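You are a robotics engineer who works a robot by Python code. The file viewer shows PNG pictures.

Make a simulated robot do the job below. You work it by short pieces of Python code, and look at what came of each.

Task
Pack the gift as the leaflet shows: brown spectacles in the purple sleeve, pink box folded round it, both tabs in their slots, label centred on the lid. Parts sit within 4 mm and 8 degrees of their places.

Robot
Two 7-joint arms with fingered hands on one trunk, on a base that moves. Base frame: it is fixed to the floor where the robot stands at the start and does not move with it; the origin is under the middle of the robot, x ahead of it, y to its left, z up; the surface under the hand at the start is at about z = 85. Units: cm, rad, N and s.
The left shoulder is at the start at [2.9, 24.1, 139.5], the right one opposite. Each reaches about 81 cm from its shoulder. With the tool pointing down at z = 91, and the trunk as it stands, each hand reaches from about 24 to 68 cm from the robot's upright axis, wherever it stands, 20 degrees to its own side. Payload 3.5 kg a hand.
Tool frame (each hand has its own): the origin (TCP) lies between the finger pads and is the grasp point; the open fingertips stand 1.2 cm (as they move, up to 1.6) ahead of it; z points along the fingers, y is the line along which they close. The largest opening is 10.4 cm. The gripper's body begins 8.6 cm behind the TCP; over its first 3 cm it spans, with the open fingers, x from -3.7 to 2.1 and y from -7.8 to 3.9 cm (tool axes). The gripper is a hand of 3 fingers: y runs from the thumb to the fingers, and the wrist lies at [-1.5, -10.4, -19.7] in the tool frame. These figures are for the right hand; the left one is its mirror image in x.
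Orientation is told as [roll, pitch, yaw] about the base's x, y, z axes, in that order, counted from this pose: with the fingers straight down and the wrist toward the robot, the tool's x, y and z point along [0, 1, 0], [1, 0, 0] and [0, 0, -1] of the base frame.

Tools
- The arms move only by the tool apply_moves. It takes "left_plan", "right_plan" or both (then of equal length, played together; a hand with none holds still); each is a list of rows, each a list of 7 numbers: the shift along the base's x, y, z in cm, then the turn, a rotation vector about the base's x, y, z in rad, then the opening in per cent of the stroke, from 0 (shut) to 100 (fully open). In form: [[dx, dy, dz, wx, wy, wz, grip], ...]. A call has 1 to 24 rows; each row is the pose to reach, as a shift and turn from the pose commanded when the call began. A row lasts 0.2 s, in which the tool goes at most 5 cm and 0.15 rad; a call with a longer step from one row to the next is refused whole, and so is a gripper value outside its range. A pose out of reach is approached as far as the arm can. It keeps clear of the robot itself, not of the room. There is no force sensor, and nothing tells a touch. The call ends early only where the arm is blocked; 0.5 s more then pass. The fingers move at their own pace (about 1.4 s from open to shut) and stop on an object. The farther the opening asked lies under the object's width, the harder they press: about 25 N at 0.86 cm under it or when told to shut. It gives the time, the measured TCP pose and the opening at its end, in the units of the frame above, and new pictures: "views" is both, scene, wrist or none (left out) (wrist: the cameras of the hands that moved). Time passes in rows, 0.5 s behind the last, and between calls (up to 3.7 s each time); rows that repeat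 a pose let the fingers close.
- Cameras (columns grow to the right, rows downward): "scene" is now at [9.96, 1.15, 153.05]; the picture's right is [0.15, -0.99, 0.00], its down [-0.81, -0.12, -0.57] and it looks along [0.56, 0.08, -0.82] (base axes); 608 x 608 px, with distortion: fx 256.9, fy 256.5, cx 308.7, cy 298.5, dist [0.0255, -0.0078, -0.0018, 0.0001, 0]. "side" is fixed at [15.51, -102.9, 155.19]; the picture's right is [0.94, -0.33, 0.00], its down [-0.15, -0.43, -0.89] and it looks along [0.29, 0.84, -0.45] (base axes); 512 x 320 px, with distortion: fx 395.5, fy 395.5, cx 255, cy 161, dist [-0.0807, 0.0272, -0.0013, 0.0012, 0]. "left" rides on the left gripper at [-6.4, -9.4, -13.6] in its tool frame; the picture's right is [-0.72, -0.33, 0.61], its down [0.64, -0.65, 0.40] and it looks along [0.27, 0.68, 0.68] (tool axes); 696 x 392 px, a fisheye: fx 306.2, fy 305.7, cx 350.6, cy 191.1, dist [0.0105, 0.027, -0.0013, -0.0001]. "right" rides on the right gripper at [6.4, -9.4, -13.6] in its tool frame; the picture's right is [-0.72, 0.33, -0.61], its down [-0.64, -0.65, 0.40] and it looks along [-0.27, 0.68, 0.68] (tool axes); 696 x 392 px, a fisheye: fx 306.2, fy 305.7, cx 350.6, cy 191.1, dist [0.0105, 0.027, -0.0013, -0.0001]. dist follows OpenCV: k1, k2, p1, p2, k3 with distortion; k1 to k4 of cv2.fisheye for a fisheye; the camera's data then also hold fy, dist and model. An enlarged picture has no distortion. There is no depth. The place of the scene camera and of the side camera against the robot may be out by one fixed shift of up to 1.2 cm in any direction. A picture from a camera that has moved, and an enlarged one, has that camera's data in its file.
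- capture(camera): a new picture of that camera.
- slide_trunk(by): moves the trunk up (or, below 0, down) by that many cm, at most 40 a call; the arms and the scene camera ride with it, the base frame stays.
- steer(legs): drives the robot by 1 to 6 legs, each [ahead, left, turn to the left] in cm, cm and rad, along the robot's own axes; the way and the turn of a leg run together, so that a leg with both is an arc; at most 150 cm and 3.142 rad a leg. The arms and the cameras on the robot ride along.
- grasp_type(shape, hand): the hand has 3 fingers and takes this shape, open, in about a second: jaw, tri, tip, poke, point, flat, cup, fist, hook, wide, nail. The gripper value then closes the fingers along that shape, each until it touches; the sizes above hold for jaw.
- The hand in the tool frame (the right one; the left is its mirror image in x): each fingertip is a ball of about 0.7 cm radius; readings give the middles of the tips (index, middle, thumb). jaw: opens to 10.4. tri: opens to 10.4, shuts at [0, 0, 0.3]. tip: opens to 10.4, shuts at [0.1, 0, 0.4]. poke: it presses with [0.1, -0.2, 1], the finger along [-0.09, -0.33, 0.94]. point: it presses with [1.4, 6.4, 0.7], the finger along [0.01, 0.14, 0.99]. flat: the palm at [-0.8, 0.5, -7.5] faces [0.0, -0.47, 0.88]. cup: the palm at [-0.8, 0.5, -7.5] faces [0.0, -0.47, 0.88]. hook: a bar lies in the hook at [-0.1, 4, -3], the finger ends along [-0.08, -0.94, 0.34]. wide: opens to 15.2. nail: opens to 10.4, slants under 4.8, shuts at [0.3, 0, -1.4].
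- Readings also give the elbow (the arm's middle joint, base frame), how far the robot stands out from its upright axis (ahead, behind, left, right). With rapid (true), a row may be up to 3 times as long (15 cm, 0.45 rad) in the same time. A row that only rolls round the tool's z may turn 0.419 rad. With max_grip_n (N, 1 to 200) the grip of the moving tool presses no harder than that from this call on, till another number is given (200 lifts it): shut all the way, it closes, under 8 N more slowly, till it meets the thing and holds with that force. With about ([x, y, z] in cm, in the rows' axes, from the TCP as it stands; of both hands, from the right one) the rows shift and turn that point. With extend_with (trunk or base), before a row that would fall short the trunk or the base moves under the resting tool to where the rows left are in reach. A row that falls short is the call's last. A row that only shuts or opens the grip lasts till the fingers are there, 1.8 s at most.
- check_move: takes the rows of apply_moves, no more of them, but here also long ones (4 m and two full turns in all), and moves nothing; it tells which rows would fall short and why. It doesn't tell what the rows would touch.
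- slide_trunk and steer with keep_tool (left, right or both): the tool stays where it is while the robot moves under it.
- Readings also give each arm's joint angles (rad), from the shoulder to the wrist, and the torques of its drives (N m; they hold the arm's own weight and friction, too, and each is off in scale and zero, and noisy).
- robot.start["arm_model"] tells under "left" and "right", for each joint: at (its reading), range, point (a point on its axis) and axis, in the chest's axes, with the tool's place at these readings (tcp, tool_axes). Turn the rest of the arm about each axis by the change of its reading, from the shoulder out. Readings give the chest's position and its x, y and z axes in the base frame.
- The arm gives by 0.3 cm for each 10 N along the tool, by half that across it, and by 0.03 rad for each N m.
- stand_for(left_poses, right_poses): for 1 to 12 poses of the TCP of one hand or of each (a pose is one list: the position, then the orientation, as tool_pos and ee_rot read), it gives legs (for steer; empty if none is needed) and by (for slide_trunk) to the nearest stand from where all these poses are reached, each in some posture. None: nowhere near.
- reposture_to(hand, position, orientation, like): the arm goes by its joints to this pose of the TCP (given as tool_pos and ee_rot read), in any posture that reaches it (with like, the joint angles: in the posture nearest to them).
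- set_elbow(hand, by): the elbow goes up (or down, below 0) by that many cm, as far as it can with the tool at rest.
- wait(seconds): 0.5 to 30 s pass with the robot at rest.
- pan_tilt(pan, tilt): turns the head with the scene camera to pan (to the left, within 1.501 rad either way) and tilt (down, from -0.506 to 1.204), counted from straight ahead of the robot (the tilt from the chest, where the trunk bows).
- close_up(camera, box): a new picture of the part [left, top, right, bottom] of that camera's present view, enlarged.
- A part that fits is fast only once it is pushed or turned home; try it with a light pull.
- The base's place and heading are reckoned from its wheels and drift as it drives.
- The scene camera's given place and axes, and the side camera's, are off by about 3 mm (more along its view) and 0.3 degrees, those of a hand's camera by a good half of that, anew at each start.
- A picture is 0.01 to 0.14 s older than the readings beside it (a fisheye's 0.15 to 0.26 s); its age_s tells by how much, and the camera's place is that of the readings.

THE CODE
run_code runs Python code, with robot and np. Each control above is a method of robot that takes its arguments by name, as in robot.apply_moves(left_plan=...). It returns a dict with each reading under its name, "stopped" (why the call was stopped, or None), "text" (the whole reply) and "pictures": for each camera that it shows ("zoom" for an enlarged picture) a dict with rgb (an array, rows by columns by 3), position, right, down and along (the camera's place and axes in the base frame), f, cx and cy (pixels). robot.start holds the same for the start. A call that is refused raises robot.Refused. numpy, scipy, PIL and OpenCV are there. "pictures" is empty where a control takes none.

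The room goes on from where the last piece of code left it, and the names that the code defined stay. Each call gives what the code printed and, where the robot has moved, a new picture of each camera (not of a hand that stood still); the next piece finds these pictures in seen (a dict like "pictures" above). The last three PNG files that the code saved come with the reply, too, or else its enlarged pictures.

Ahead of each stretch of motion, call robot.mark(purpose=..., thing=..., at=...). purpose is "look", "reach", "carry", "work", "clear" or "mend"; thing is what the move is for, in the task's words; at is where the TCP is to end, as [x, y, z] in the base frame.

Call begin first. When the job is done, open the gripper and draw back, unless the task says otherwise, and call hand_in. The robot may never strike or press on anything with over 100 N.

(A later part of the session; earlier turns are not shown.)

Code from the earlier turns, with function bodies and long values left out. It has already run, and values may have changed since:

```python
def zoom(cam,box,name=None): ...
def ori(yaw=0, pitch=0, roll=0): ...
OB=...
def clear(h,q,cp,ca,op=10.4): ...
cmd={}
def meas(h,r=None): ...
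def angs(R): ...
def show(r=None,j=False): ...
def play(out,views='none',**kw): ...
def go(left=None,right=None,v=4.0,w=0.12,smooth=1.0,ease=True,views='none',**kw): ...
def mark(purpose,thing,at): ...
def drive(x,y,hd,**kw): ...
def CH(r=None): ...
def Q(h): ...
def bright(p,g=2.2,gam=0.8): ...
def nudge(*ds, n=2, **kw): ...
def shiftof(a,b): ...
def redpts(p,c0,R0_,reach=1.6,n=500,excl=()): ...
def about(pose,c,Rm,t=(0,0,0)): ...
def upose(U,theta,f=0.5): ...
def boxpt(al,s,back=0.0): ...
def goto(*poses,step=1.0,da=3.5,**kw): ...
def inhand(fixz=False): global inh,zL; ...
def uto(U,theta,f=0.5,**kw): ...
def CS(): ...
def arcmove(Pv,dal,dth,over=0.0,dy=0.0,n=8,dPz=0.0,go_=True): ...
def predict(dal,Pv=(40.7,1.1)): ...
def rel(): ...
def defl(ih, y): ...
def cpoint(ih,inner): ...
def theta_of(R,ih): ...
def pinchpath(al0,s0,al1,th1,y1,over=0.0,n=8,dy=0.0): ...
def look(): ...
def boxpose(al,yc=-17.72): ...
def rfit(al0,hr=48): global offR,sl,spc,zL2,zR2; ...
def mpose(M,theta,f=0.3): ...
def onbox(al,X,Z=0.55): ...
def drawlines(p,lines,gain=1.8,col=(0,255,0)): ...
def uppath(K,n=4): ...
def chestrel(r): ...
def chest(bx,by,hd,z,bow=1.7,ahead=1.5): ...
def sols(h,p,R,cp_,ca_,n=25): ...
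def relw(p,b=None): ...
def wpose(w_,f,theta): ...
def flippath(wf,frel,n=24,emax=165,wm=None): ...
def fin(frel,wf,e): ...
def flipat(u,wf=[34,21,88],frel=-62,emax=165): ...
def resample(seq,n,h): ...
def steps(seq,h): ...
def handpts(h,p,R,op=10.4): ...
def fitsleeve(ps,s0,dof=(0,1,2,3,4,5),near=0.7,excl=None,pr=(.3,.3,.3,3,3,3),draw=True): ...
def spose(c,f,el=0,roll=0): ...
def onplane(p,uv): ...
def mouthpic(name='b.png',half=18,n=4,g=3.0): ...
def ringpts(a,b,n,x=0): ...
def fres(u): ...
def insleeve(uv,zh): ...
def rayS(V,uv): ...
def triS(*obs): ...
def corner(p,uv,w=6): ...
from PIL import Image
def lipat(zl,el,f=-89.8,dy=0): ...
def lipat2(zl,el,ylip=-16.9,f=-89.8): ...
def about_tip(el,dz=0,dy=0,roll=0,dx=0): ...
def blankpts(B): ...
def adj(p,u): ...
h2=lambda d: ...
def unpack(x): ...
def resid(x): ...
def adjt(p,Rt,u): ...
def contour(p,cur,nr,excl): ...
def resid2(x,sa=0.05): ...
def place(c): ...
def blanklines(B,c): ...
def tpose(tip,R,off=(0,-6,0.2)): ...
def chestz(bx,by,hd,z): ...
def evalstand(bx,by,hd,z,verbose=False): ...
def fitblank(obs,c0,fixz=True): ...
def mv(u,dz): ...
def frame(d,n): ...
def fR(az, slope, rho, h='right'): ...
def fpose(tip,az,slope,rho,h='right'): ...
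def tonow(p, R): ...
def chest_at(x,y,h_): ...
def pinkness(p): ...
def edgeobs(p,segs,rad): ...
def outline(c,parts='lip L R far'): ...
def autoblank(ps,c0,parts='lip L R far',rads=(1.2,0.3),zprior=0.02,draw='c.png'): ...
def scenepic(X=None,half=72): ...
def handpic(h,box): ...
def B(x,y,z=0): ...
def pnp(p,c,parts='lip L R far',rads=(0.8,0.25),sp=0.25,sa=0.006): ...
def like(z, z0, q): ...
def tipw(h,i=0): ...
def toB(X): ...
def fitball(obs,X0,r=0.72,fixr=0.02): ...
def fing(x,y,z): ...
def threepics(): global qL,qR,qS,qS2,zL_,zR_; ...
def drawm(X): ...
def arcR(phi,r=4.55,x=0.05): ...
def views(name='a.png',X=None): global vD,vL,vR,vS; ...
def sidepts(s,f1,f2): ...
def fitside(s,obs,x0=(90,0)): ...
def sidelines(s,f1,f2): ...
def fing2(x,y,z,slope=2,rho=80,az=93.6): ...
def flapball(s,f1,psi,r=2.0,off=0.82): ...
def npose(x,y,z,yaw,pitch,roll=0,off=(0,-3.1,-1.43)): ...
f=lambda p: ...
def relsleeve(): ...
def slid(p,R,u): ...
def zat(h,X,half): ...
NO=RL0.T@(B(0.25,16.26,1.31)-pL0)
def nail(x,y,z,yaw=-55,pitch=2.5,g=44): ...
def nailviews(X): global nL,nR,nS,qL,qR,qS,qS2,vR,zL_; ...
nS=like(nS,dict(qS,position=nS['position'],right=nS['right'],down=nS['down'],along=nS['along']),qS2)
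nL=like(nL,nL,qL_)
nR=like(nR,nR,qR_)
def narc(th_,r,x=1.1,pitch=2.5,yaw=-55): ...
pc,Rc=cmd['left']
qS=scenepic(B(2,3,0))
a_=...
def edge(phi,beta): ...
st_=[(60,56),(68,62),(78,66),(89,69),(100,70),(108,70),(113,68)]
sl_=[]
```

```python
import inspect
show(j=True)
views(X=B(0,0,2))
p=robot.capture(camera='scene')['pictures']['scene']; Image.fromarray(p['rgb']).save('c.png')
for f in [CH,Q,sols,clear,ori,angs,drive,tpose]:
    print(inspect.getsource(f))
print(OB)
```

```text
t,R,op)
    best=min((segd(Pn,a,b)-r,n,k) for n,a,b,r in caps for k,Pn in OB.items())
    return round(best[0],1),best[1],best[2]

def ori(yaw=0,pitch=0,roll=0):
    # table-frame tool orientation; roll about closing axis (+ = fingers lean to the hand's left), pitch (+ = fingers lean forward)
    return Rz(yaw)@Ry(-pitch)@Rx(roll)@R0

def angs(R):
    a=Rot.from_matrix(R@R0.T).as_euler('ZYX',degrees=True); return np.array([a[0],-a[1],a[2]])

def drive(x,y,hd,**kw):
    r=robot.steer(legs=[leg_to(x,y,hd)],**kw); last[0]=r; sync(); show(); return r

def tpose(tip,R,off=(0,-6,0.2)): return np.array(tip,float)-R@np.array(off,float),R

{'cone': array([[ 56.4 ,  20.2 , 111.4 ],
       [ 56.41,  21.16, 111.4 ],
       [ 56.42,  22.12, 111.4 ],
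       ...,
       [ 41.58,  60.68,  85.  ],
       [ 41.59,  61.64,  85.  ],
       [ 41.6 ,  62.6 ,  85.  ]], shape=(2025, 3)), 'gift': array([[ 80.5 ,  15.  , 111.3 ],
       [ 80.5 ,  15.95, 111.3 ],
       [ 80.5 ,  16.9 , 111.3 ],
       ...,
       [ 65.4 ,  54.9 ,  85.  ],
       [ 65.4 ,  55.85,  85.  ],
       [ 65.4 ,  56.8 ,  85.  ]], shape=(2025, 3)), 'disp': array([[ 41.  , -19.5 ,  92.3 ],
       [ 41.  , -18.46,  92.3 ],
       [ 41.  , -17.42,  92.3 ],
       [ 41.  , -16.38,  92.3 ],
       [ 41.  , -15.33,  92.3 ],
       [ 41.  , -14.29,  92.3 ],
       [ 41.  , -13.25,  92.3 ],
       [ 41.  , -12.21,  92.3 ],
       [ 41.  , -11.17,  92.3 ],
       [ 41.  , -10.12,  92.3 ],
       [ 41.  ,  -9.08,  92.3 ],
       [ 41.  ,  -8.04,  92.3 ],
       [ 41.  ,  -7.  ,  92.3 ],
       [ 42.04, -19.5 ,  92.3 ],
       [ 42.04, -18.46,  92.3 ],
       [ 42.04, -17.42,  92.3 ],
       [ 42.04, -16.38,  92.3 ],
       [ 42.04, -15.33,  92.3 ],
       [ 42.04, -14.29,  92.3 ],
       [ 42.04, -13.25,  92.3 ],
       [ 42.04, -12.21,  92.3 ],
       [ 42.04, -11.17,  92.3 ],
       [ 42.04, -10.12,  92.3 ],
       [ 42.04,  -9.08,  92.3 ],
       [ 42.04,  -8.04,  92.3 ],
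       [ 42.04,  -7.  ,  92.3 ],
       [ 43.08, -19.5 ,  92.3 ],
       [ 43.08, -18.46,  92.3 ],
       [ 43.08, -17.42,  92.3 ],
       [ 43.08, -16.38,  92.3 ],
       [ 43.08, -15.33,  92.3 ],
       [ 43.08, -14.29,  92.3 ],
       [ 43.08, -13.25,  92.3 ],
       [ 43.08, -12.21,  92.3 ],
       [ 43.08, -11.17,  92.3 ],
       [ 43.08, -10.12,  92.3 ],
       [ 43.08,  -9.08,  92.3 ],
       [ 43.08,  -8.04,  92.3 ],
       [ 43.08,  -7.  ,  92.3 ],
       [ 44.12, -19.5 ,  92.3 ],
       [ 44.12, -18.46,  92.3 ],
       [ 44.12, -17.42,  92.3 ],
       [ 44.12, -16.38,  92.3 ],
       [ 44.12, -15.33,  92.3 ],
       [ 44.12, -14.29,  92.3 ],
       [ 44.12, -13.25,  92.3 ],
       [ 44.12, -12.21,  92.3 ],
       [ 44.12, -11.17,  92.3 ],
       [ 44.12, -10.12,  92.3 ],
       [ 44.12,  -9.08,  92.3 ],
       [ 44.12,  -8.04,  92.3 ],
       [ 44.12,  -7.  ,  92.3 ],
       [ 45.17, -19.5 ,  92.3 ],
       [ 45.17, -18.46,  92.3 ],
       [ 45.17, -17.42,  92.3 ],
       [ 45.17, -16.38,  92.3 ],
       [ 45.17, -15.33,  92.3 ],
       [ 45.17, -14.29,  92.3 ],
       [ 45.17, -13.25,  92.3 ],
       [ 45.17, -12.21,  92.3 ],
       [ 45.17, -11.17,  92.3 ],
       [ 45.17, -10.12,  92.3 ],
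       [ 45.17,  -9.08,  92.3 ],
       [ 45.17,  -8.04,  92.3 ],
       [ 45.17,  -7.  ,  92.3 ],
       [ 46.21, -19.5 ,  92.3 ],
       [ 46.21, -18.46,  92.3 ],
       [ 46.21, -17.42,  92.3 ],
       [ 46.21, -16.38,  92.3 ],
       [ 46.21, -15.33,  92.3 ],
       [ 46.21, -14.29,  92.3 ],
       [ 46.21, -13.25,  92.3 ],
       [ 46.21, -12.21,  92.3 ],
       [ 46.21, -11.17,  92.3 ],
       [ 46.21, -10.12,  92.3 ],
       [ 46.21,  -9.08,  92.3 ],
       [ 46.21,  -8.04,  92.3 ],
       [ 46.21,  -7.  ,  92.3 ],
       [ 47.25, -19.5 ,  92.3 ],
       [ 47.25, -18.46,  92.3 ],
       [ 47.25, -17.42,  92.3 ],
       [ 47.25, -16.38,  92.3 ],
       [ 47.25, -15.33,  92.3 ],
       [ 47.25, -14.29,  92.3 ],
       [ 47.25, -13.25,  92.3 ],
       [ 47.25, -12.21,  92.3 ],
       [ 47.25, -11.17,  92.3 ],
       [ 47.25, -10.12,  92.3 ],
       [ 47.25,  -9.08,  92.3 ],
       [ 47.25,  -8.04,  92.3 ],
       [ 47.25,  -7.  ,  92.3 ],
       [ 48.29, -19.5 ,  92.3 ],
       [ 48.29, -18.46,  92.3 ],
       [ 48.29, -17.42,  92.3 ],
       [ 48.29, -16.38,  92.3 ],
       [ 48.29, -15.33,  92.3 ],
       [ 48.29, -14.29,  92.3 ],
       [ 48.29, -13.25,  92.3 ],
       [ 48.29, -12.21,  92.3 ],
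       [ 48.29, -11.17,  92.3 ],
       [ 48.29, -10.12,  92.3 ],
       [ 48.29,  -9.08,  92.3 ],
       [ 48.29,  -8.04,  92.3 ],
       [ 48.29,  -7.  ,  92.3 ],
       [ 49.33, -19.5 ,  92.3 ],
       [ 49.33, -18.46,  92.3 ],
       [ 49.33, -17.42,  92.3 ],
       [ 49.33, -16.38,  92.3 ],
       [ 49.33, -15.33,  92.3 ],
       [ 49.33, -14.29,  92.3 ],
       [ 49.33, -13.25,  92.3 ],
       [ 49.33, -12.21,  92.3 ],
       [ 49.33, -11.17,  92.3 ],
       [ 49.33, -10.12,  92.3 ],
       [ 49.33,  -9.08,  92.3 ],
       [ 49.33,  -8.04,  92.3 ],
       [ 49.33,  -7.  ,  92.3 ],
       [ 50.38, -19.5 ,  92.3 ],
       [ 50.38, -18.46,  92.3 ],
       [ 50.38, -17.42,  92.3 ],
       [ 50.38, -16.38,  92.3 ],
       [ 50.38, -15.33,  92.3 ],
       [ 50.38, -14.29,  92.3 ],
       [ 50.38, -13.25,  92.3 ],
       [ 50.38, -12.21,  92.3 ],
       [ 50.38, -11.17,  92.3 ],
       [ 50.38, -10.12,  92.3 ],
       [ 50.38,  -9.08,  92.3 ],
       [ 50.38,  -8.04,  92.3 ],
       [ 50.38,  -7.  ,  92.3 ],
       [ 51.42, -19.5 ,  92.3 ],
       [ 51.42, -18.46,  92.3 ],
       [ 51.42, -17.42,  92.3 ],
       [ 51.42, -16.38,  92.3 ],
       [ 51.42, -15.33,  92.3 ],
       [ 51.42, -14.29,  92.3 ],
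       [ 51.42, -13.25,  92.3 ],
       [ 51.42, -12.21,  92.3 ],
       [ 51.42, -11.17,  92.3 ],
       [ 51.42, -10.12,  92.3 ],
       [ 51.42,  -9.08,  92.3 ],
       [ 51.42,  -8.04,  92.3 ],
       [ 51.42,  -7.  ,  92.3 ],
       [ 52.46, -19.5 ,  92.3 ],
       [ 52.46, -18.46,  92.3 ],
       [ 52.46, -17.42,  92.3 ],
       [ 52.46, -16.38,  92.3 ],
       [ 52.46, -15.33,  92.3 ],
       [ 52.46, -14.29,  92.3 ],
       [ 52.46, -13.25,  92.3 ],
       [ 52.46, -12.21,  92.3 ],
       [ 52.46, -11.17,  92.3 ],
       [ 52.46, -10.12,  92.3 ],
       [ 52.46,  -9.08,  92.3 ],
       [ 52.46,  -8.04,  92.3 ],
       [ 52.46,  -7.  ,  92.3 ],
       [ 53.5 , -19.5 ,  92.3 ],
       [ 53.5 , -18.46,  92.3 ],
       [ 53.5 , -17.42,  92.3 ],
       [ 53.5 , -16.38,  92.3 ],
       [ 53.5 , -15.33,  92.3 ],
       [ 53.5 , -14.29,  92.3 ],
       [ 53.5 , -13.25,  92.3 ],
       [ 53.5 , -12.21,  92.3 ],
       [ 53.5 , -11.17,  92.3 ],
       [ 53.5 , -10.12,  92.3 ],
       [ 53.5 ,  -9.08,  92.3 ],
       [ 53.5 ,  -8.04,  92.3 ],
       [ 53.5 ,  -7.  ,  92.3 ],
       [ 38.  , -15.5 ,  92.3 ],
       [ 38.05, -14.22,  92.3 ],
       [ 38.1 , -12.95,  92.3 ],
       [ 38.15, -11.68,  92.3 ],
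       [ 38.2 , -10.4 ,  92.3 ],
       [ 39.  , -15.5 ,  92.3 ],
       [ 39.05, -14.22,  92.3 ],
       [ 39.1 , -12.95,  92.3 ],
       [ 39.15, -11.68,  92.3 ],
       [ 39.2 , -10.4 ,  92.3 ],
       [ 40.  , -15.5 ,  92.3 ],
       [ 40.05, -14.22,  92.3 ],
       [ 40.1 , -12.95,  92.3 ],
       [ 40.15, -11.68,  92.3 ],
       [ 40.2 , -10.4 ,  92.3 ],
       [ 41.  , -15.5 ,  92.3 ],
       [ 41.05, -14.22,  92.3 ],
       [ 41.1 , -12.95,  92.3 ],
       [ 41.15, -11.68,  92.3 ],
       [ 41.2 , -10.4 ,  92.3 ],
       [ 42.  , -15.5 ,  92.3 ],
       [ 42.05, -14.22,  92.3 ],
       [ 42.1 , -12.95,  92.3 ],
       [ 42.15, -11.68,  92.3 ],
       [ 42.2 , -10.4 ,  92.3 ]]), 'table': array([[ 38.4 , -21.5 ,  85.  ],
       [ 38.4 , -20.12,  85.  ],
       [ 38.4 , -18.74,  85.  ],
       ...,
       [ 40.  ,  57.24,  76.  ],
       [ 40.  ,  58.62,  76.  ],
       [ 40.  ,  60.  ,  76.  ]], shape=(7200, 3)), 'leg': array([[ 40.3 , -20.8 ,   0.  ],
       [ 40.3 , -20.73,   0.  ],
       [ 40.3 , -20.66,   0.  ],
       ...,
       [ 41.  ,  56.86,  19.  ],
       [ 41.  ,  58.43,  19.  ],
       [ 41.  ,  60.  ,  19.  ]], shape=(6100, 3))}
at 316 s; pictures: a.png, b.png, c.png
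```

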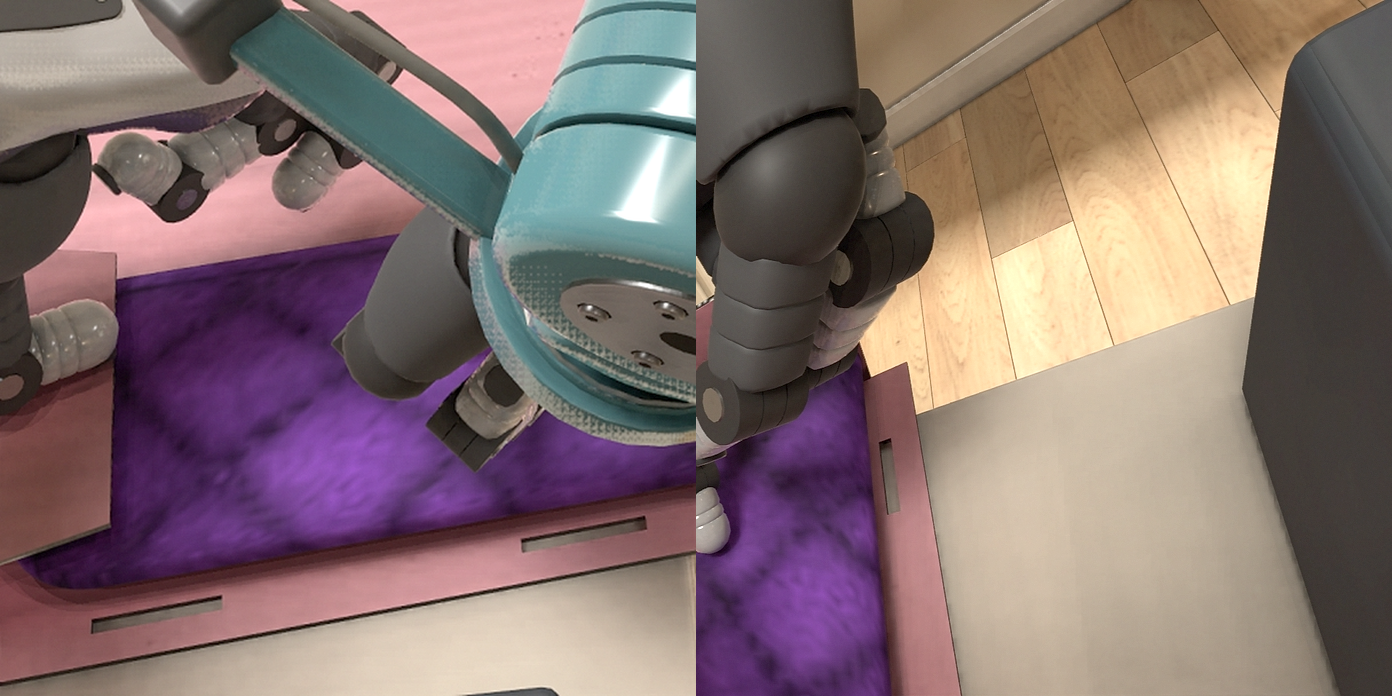

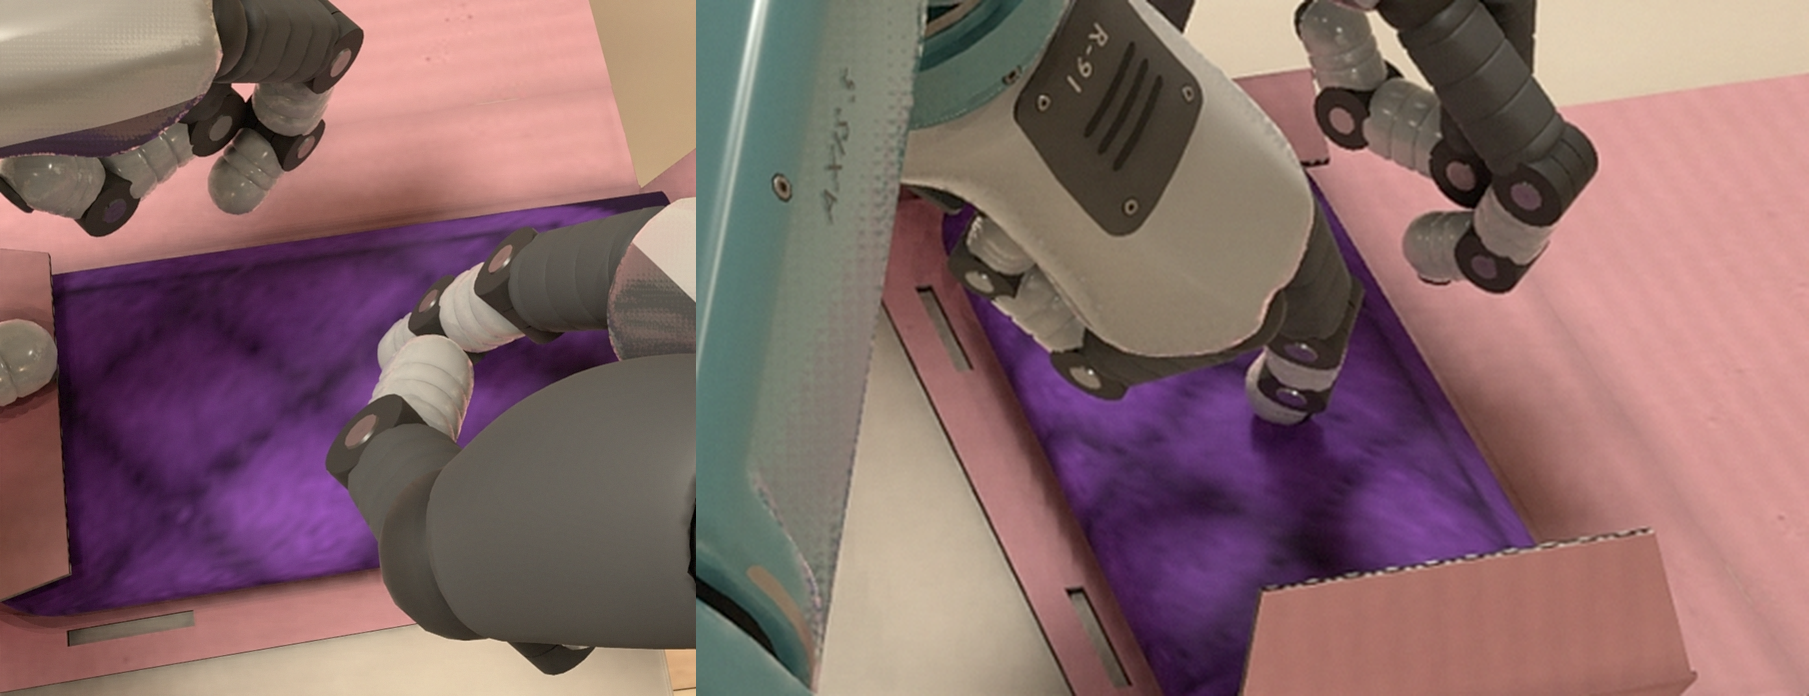

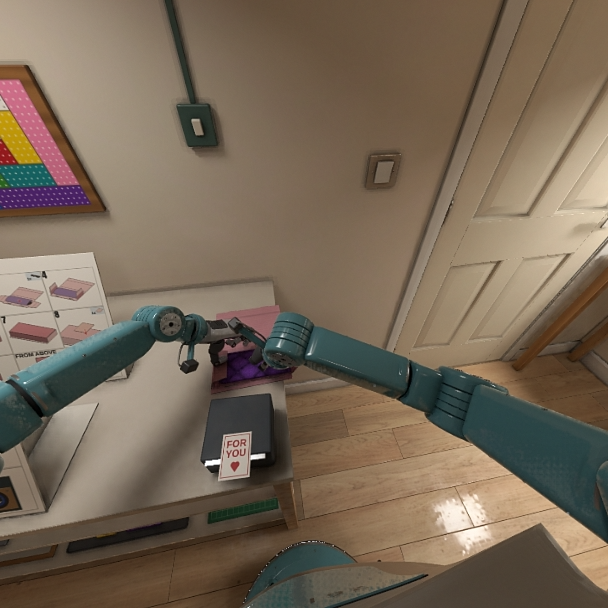

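```python
show(j=True)
zoom('scene',[0,250,130,380],'a.png')
nailviews(B(0,8.5,2))
zoom('scene',[0,250,130,380],'a.png')
print(NO)
```

```text
t 316.3 stopped None base [ 10.6  -22.55] 7.9 chest z 126.76
  left [ 66.71 -11.02  87.47] [-55.11   2.35  -0.  ] w 4.69 err [-0.09  0.15  0.31] 0.003 elb [ 38.08  12.86 113.64]
     q [ 1.19  0.32 -1.43  1.06  1.51 -0.72 -0.52] tq [13.63  0.06  4.24  1.71 -0.01  0.62  0.  ] tips [[-0.11, 2.97, -1.35], [0.99, -0.34, -4.73], [-0.04, -3.13, -1.39]]
  right [ 58.18 -15.16  90.51] [-28.3  -27.1   30.31] w 9.61 err [0.15 0.14 0.36] 0.031 elb [ 39.66 -48.85 104.3 ]
     q [ 0.75  0.29 -0.99  1.74  0.46 -1.45  1.95] tq [ 5.65 -0.21  0.82  1.43  0.86 -0.46 -0.03] tips [[1.35, 6.25, -0.03], [-1.04, -0.73, -5.68], [1.76, 3.06, -2.68]]
pnp n 53 shift [-0.13 -0.01  0.03] rot deg [-0.14 -0.09  0.12] med 0.17 mm
pnp n 90 shift [0.19 0.13 0.08] rot deg [ 0.19 -0.07  0.1 ] med 0.10 mm
pnp n 34 shift [0.1  0.14 0.13] rot deg [ 0.11 -0.11  0.15] med 0.08 mm
[ 0.13 -2.92 -0.52]
at 316 s; pictures: b.png, c.png, a.png
```

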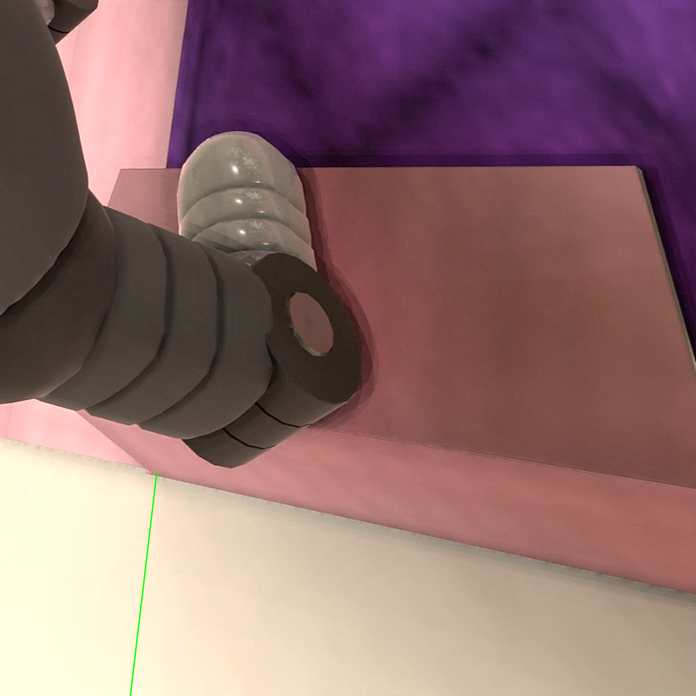

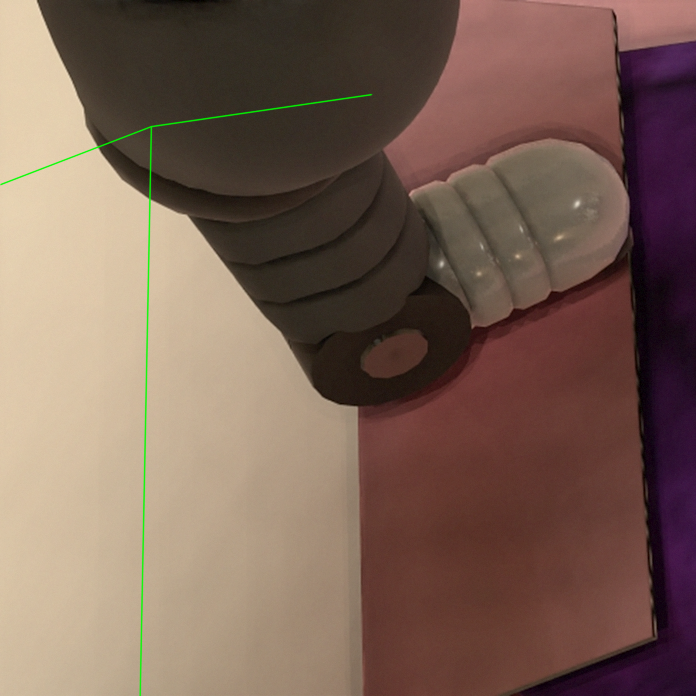

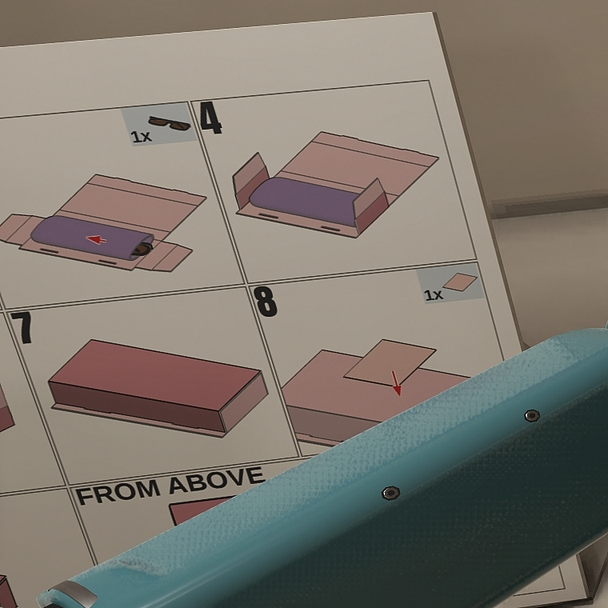

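```python
mark('work','left dust flap',nail(1.0,8.2,2.40)[0])
r=go(left=[nail(1.0,6.74,2.80),nail(1.0,7.65,2.66),nail(1.0,8.2,2.40)],v=0.5,smooth=0.5)
nailviews(B(0,9.5,2))
```

```text
t 318.3 stopped None base [ 10.6  -22.55] 7.9 chest z 126.7
  left [66.77 -8.55 87.52] [-55.17   2.41   0.17] w 4.6 err [0.08 0.12 0.55] 0.004 elb [ 37.65  14.1  114.05]
  right [ 58.18 -15.16  90.51] [-28.18 -27.1   30.42] w 9.61 err [0.15 0.14 0.36] 0.031 elb [ 39.66 -48.85 104.3 ]
pnp n 56 shift [-0.11  0.03  0.05] rot deg [-0.09 -0.06  0.02] med 0.18 mm
pnp n 71 shift [ 0.21  0.01 -0.03] rot deg [0.15 0.07 0.01] med 0.06 mm
pnp n 36 shift [0.09 0.04 0.17] rot deg [ 0.03 -0.12  0.06] med 0.07 mm
at 319 s; pictures: scene, left, side, a.png, b.png, c.png
```

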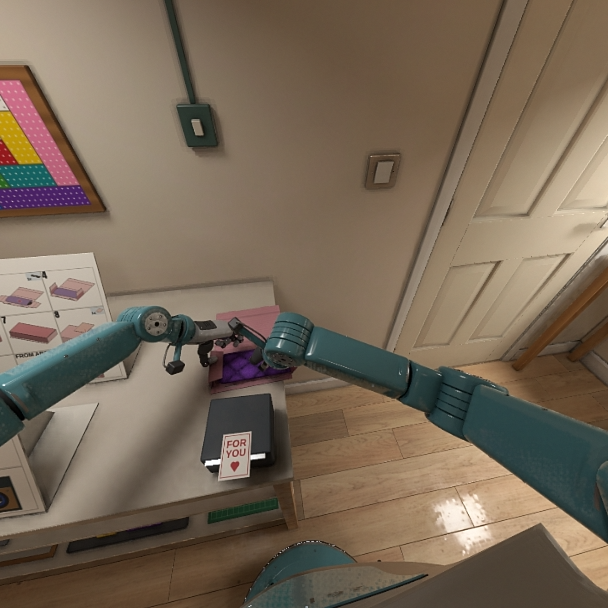

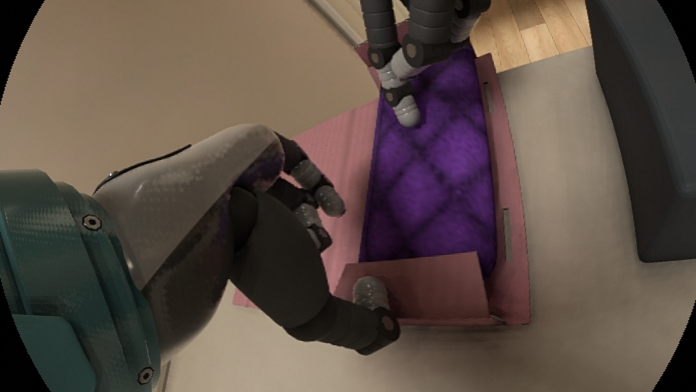

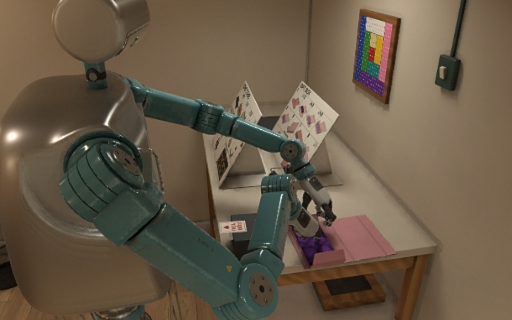

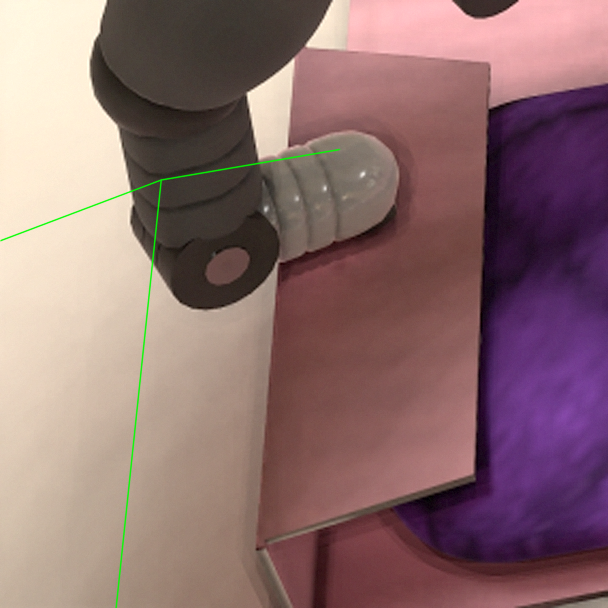

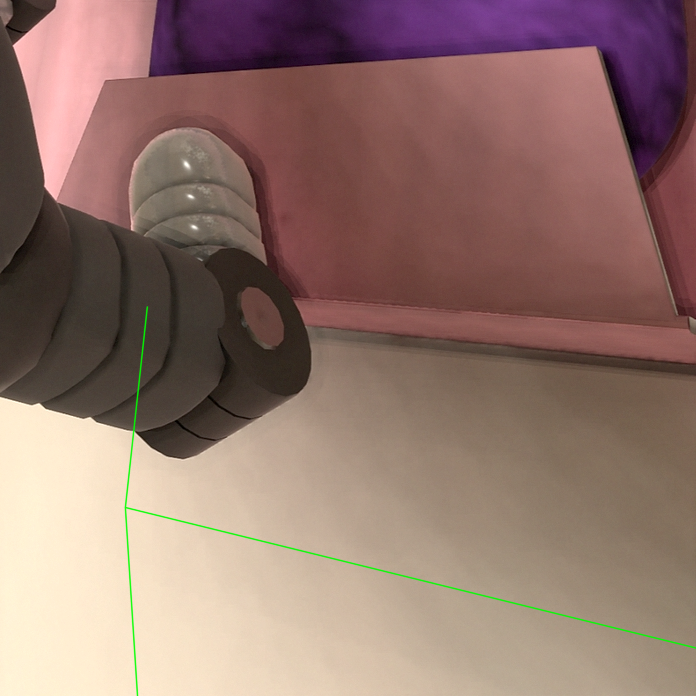

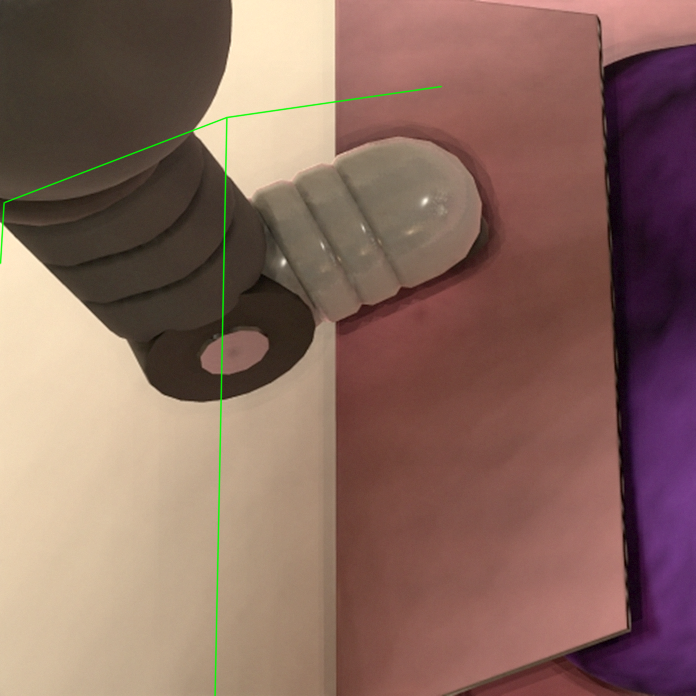

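```python
print(nS['rgb'].shape,nL['rgb'].shape,nR['rgb'].shape)
u=fitside(1,[(nS,{'2b':(490,63),'2f':(474,478),'1f':(258,545),'1b':(296,47)},1),(nL,{'2b':(105,80),'2f':(597,46),'1f':(677,316)},1),(nR,{'2b':(598,16),'2f':(628,628)},1)],(90,90))
print({k:toB(v) for k,v in sidepts(1,*u).items()})
p,R=meas('left'); print('nail',toB(p+R@NO)); show(j=True)
for p,n in zip((nS,nL,nR),'abc'): Image.fromarray(drawlines(p,sidelines(1,*u),1.7)).save(n+'.png')
```

```text
(608, 608, 3) (696, 696, 3) (696, 696, 3)
wall 93.0 flap 92.1 res px 14.3
{'0f': array([-4.68,  9.72, -0.09]), '0b': array([ 4.68,  9.72, -0.09]), '1f': array([-4.68,  9.57,  2.85]), '1b': array([4.68, 9.57, 2.85]), '2f': array([-3.88,  6.6 ,  2.59]), '2b': array([3.88, 6.6 , 2.59])}
nail [1.09 8.32 2.96]
t 318.3 stopped None base [ 10.6  -22.55] 7.9 chest z 126.7
  left [66.77 -8.55 87.52] [-55.17   2.41   0.17] w 4.6 err [0.08 0.12 0.55] 0.004 elb [ 37.65  14.1  114.05]
     q [ 1.2   0.37 -1.43  1.07  1.57 -0.72 -0.58] tq [10.61  1.52  2.25  0.27 -0.39 -0.23 -0.1 ] tips [[-0.11, 2.97, -1.35], [0.99, -0.34, -4.73], [-0.06, -3.0, -1.44]]
  right [ 58.18 -15.16  90.51] [-28.18 -27.1   30.42] w 9.61 err [0.15 0.14 0.36] 0.031 elb [ 39.66 -48.85 104.3 ]
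     q [ 0.75  0.29 -0.99  1.74  0.46 -1.45  1.95] tq [ 5.48 -0.61  0.93  1.04  0.91 -0.52 -0.06] tips [[1.37, 6.26, 0.04], [-1.04, -0.73, -5.68], [1.76, 3.06, -2.68]]
at 319 s; pictures: a.png, b.png, c.png
```

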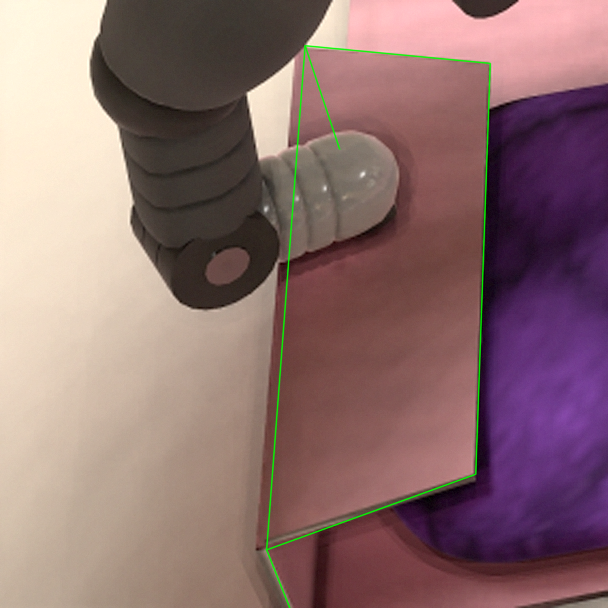

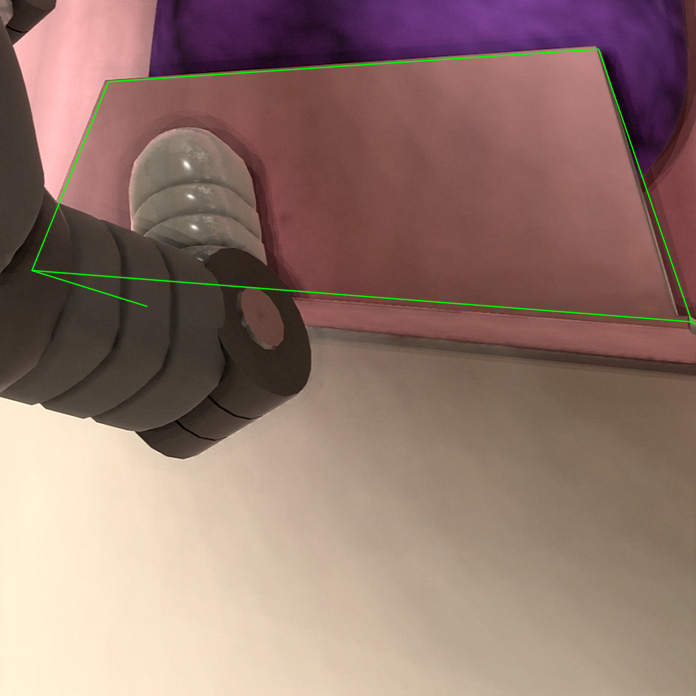

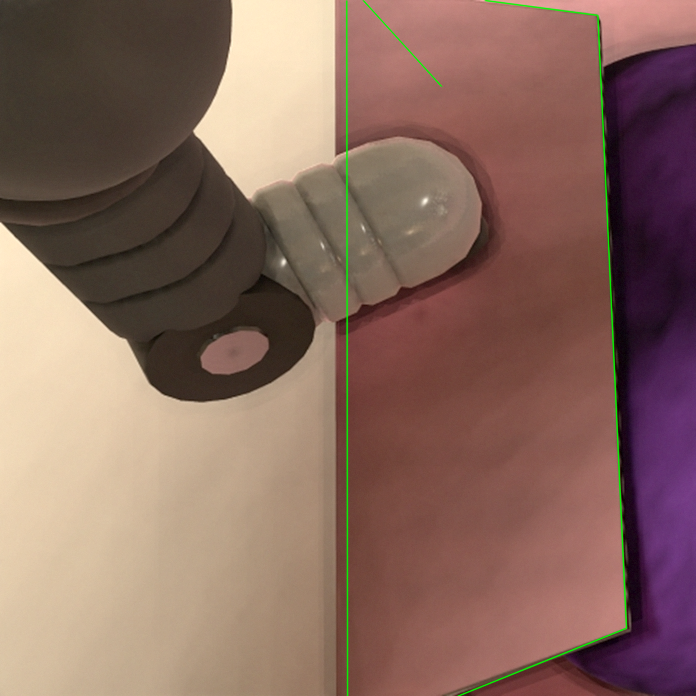

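```python
mark('work','left dust flap',nail(1.0,9.1,2.85)[0])
r=go(left=[nail(1.0,8.25,2.98),nail(1.0,9.1,2.88)],v=0.35,smooth=0.3)
nailviews(B(0,9.5,2))
p,R=meas('left'); print('nail',toB(p+R@NO))
```

```text
t 320.3 stopped None base [ 10.6  -22.55] 7.9 chest z 126.69
  left [66.56 -7.57 87.71] [-55.11   2.58   0.06] w 4.58 err [-0.09  0.2   0.26] 0.003 elb [ 37.11  14.76 114.03]
  right [ 58.2  -15.14  90.53] [-28.18 -27.1   30.31] w 9.61 err [0.17 0.16 0.38] 0.030 elb [ 39.66 -48.85 104.3 ]
pnp n 55 shift [-0.13 -0.03  0.02] rot deg [-0.01 -0.08 -0.01] med 0.17 mm
pnp n 70 shift [ 0.26 -0.01  0.07] rot deg [ 0.03  0.1  -0.1 ] med 0.10 mm
pnp n 38 shift [0.08 0.04 0.15] rot deg [ 0.05 -0.18 -0.  ] med 0.05 mm
nail [0.92 9.3  3.14]
at 320 s; pictures: scene, left, side, a.png, b.png, c.png
```

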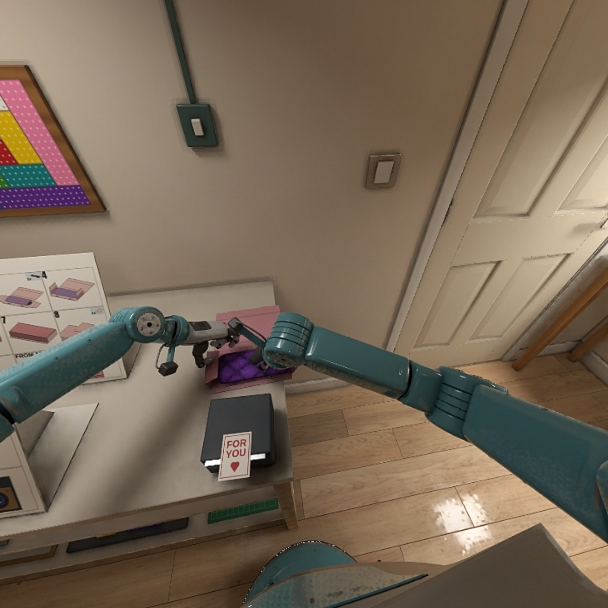

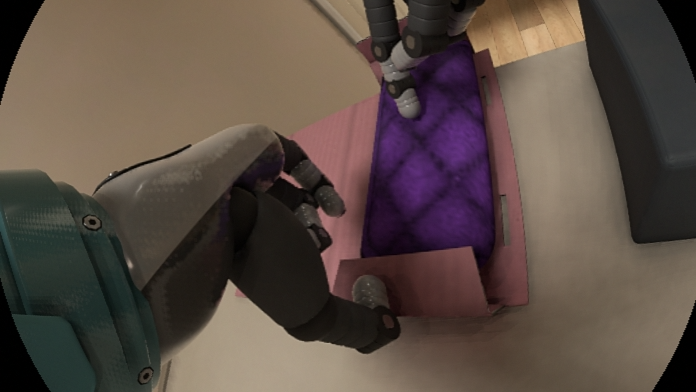

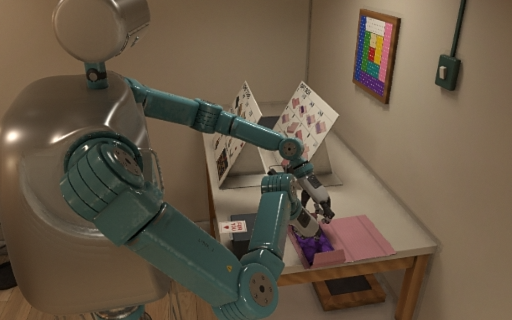

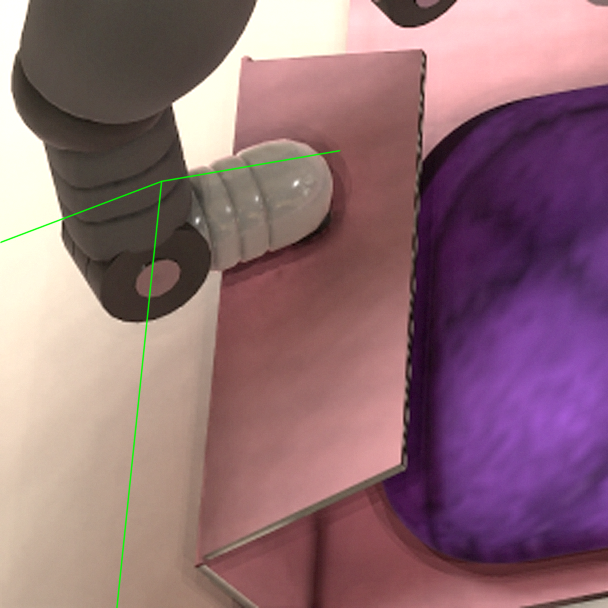

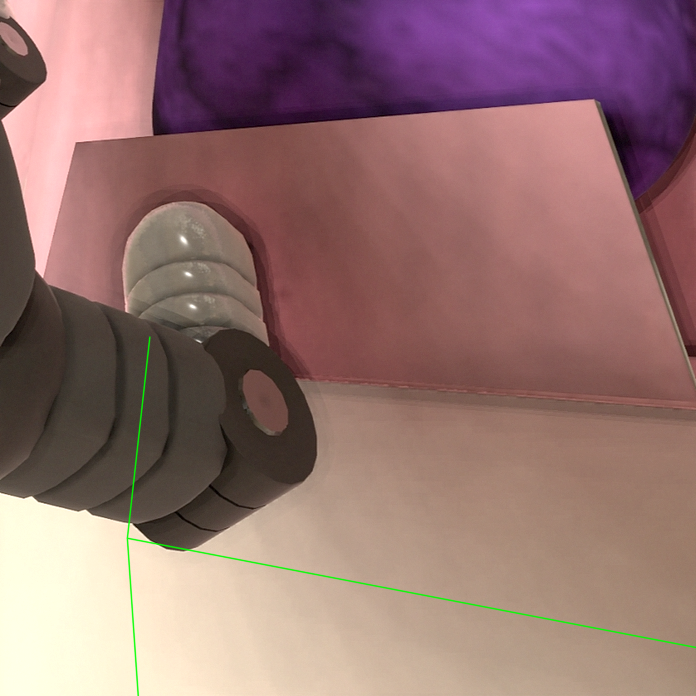

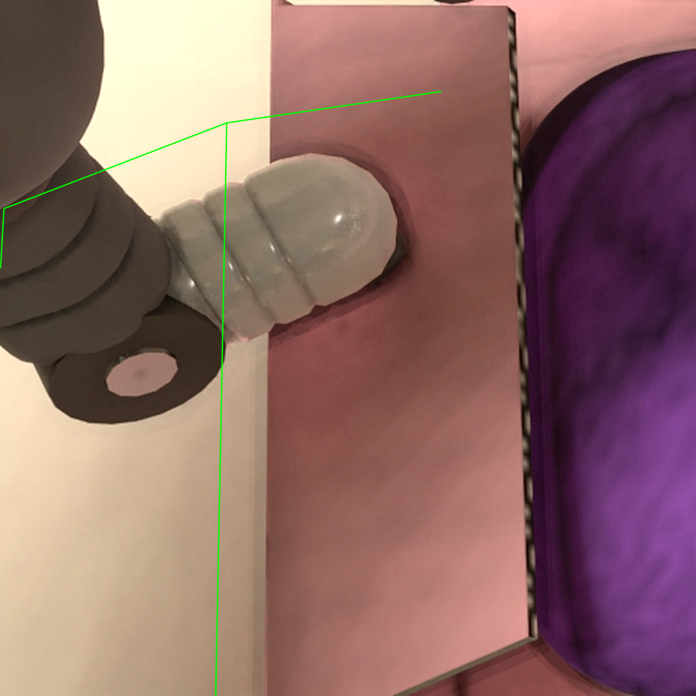

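```python
u=fitside(1,[(nS,{'2b':(423,51),'2f':(404,466),'1f':(203,563)},1),(nL,{'2b':(77,142),'2f':(597,101)},1),(nR,{'2b':(512,10),'2f':(532,636)},1)],(90,90))
print({k:toB(v) for k,v in sidepts(1,*u).items()})
```

```text
wall 76.4 flap 95.9 res px 6.2
{'0f': array([-4.68,  9.72, -0.09]), '0b': array([ 4.68,  9.72, -0.09]), '1f': array([-4.68, 10.42,  2.77]), '1b': array([ 4.68, 10.42,  2.77]), '2f': array([-3.88,  7.47,  3.17]), '2b': array([3.88, 7.47, 3.17])}
at 320 s; pictures: none, as the robot has not moved
```

```python
mark('work','left dust flap',nail(1.0,9.7,2.25)[0])
r=go(left=[nail(1.0,9.45,2.6),nail(1.0,9.7,2.25)],v=0.3,smooth=0.3)
nailviews(B(0,9.5,2))
p,R=meas('left'); print('nail',toB(p+R@NO))
```

```text
t 321.7 stopped None base [ 10.6  -22.55] 7.9 chest z 126.69
  left [66.68 -6.86 87.01] [-55.17   2.46   0.11] w 4.7 err [0.06 0.3  0.19] 0.004 elb [ 36.95  14.93 113.6 ]
  right [ 58.16 -15.14  90.54] [-28.18 -27.1   30.31] w 0.0 err [0.14 0.16 0.39] 0.030 elb [ 39.66 -48.85 104.3 ]
pnp n 56 shift [-0.15 -0.1  -0.03] rot deg [ 0.01 -0.12  0.03] med 0.18 mm
pnp n 70 shift [ 0.14  0.08 -0.09] rot deg [ 0.15  0.13 -0.06] med 0.07 mm
pnp n 43 shift [0.08 0.05 0.15] rot deg [ 0.06 -0.16 -0.01] med 0.03 mm
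nail [ 1.08 10.01  2.45]
at 322 s; pictures: scene, right, left, side, a.png, b.png, c.png
```

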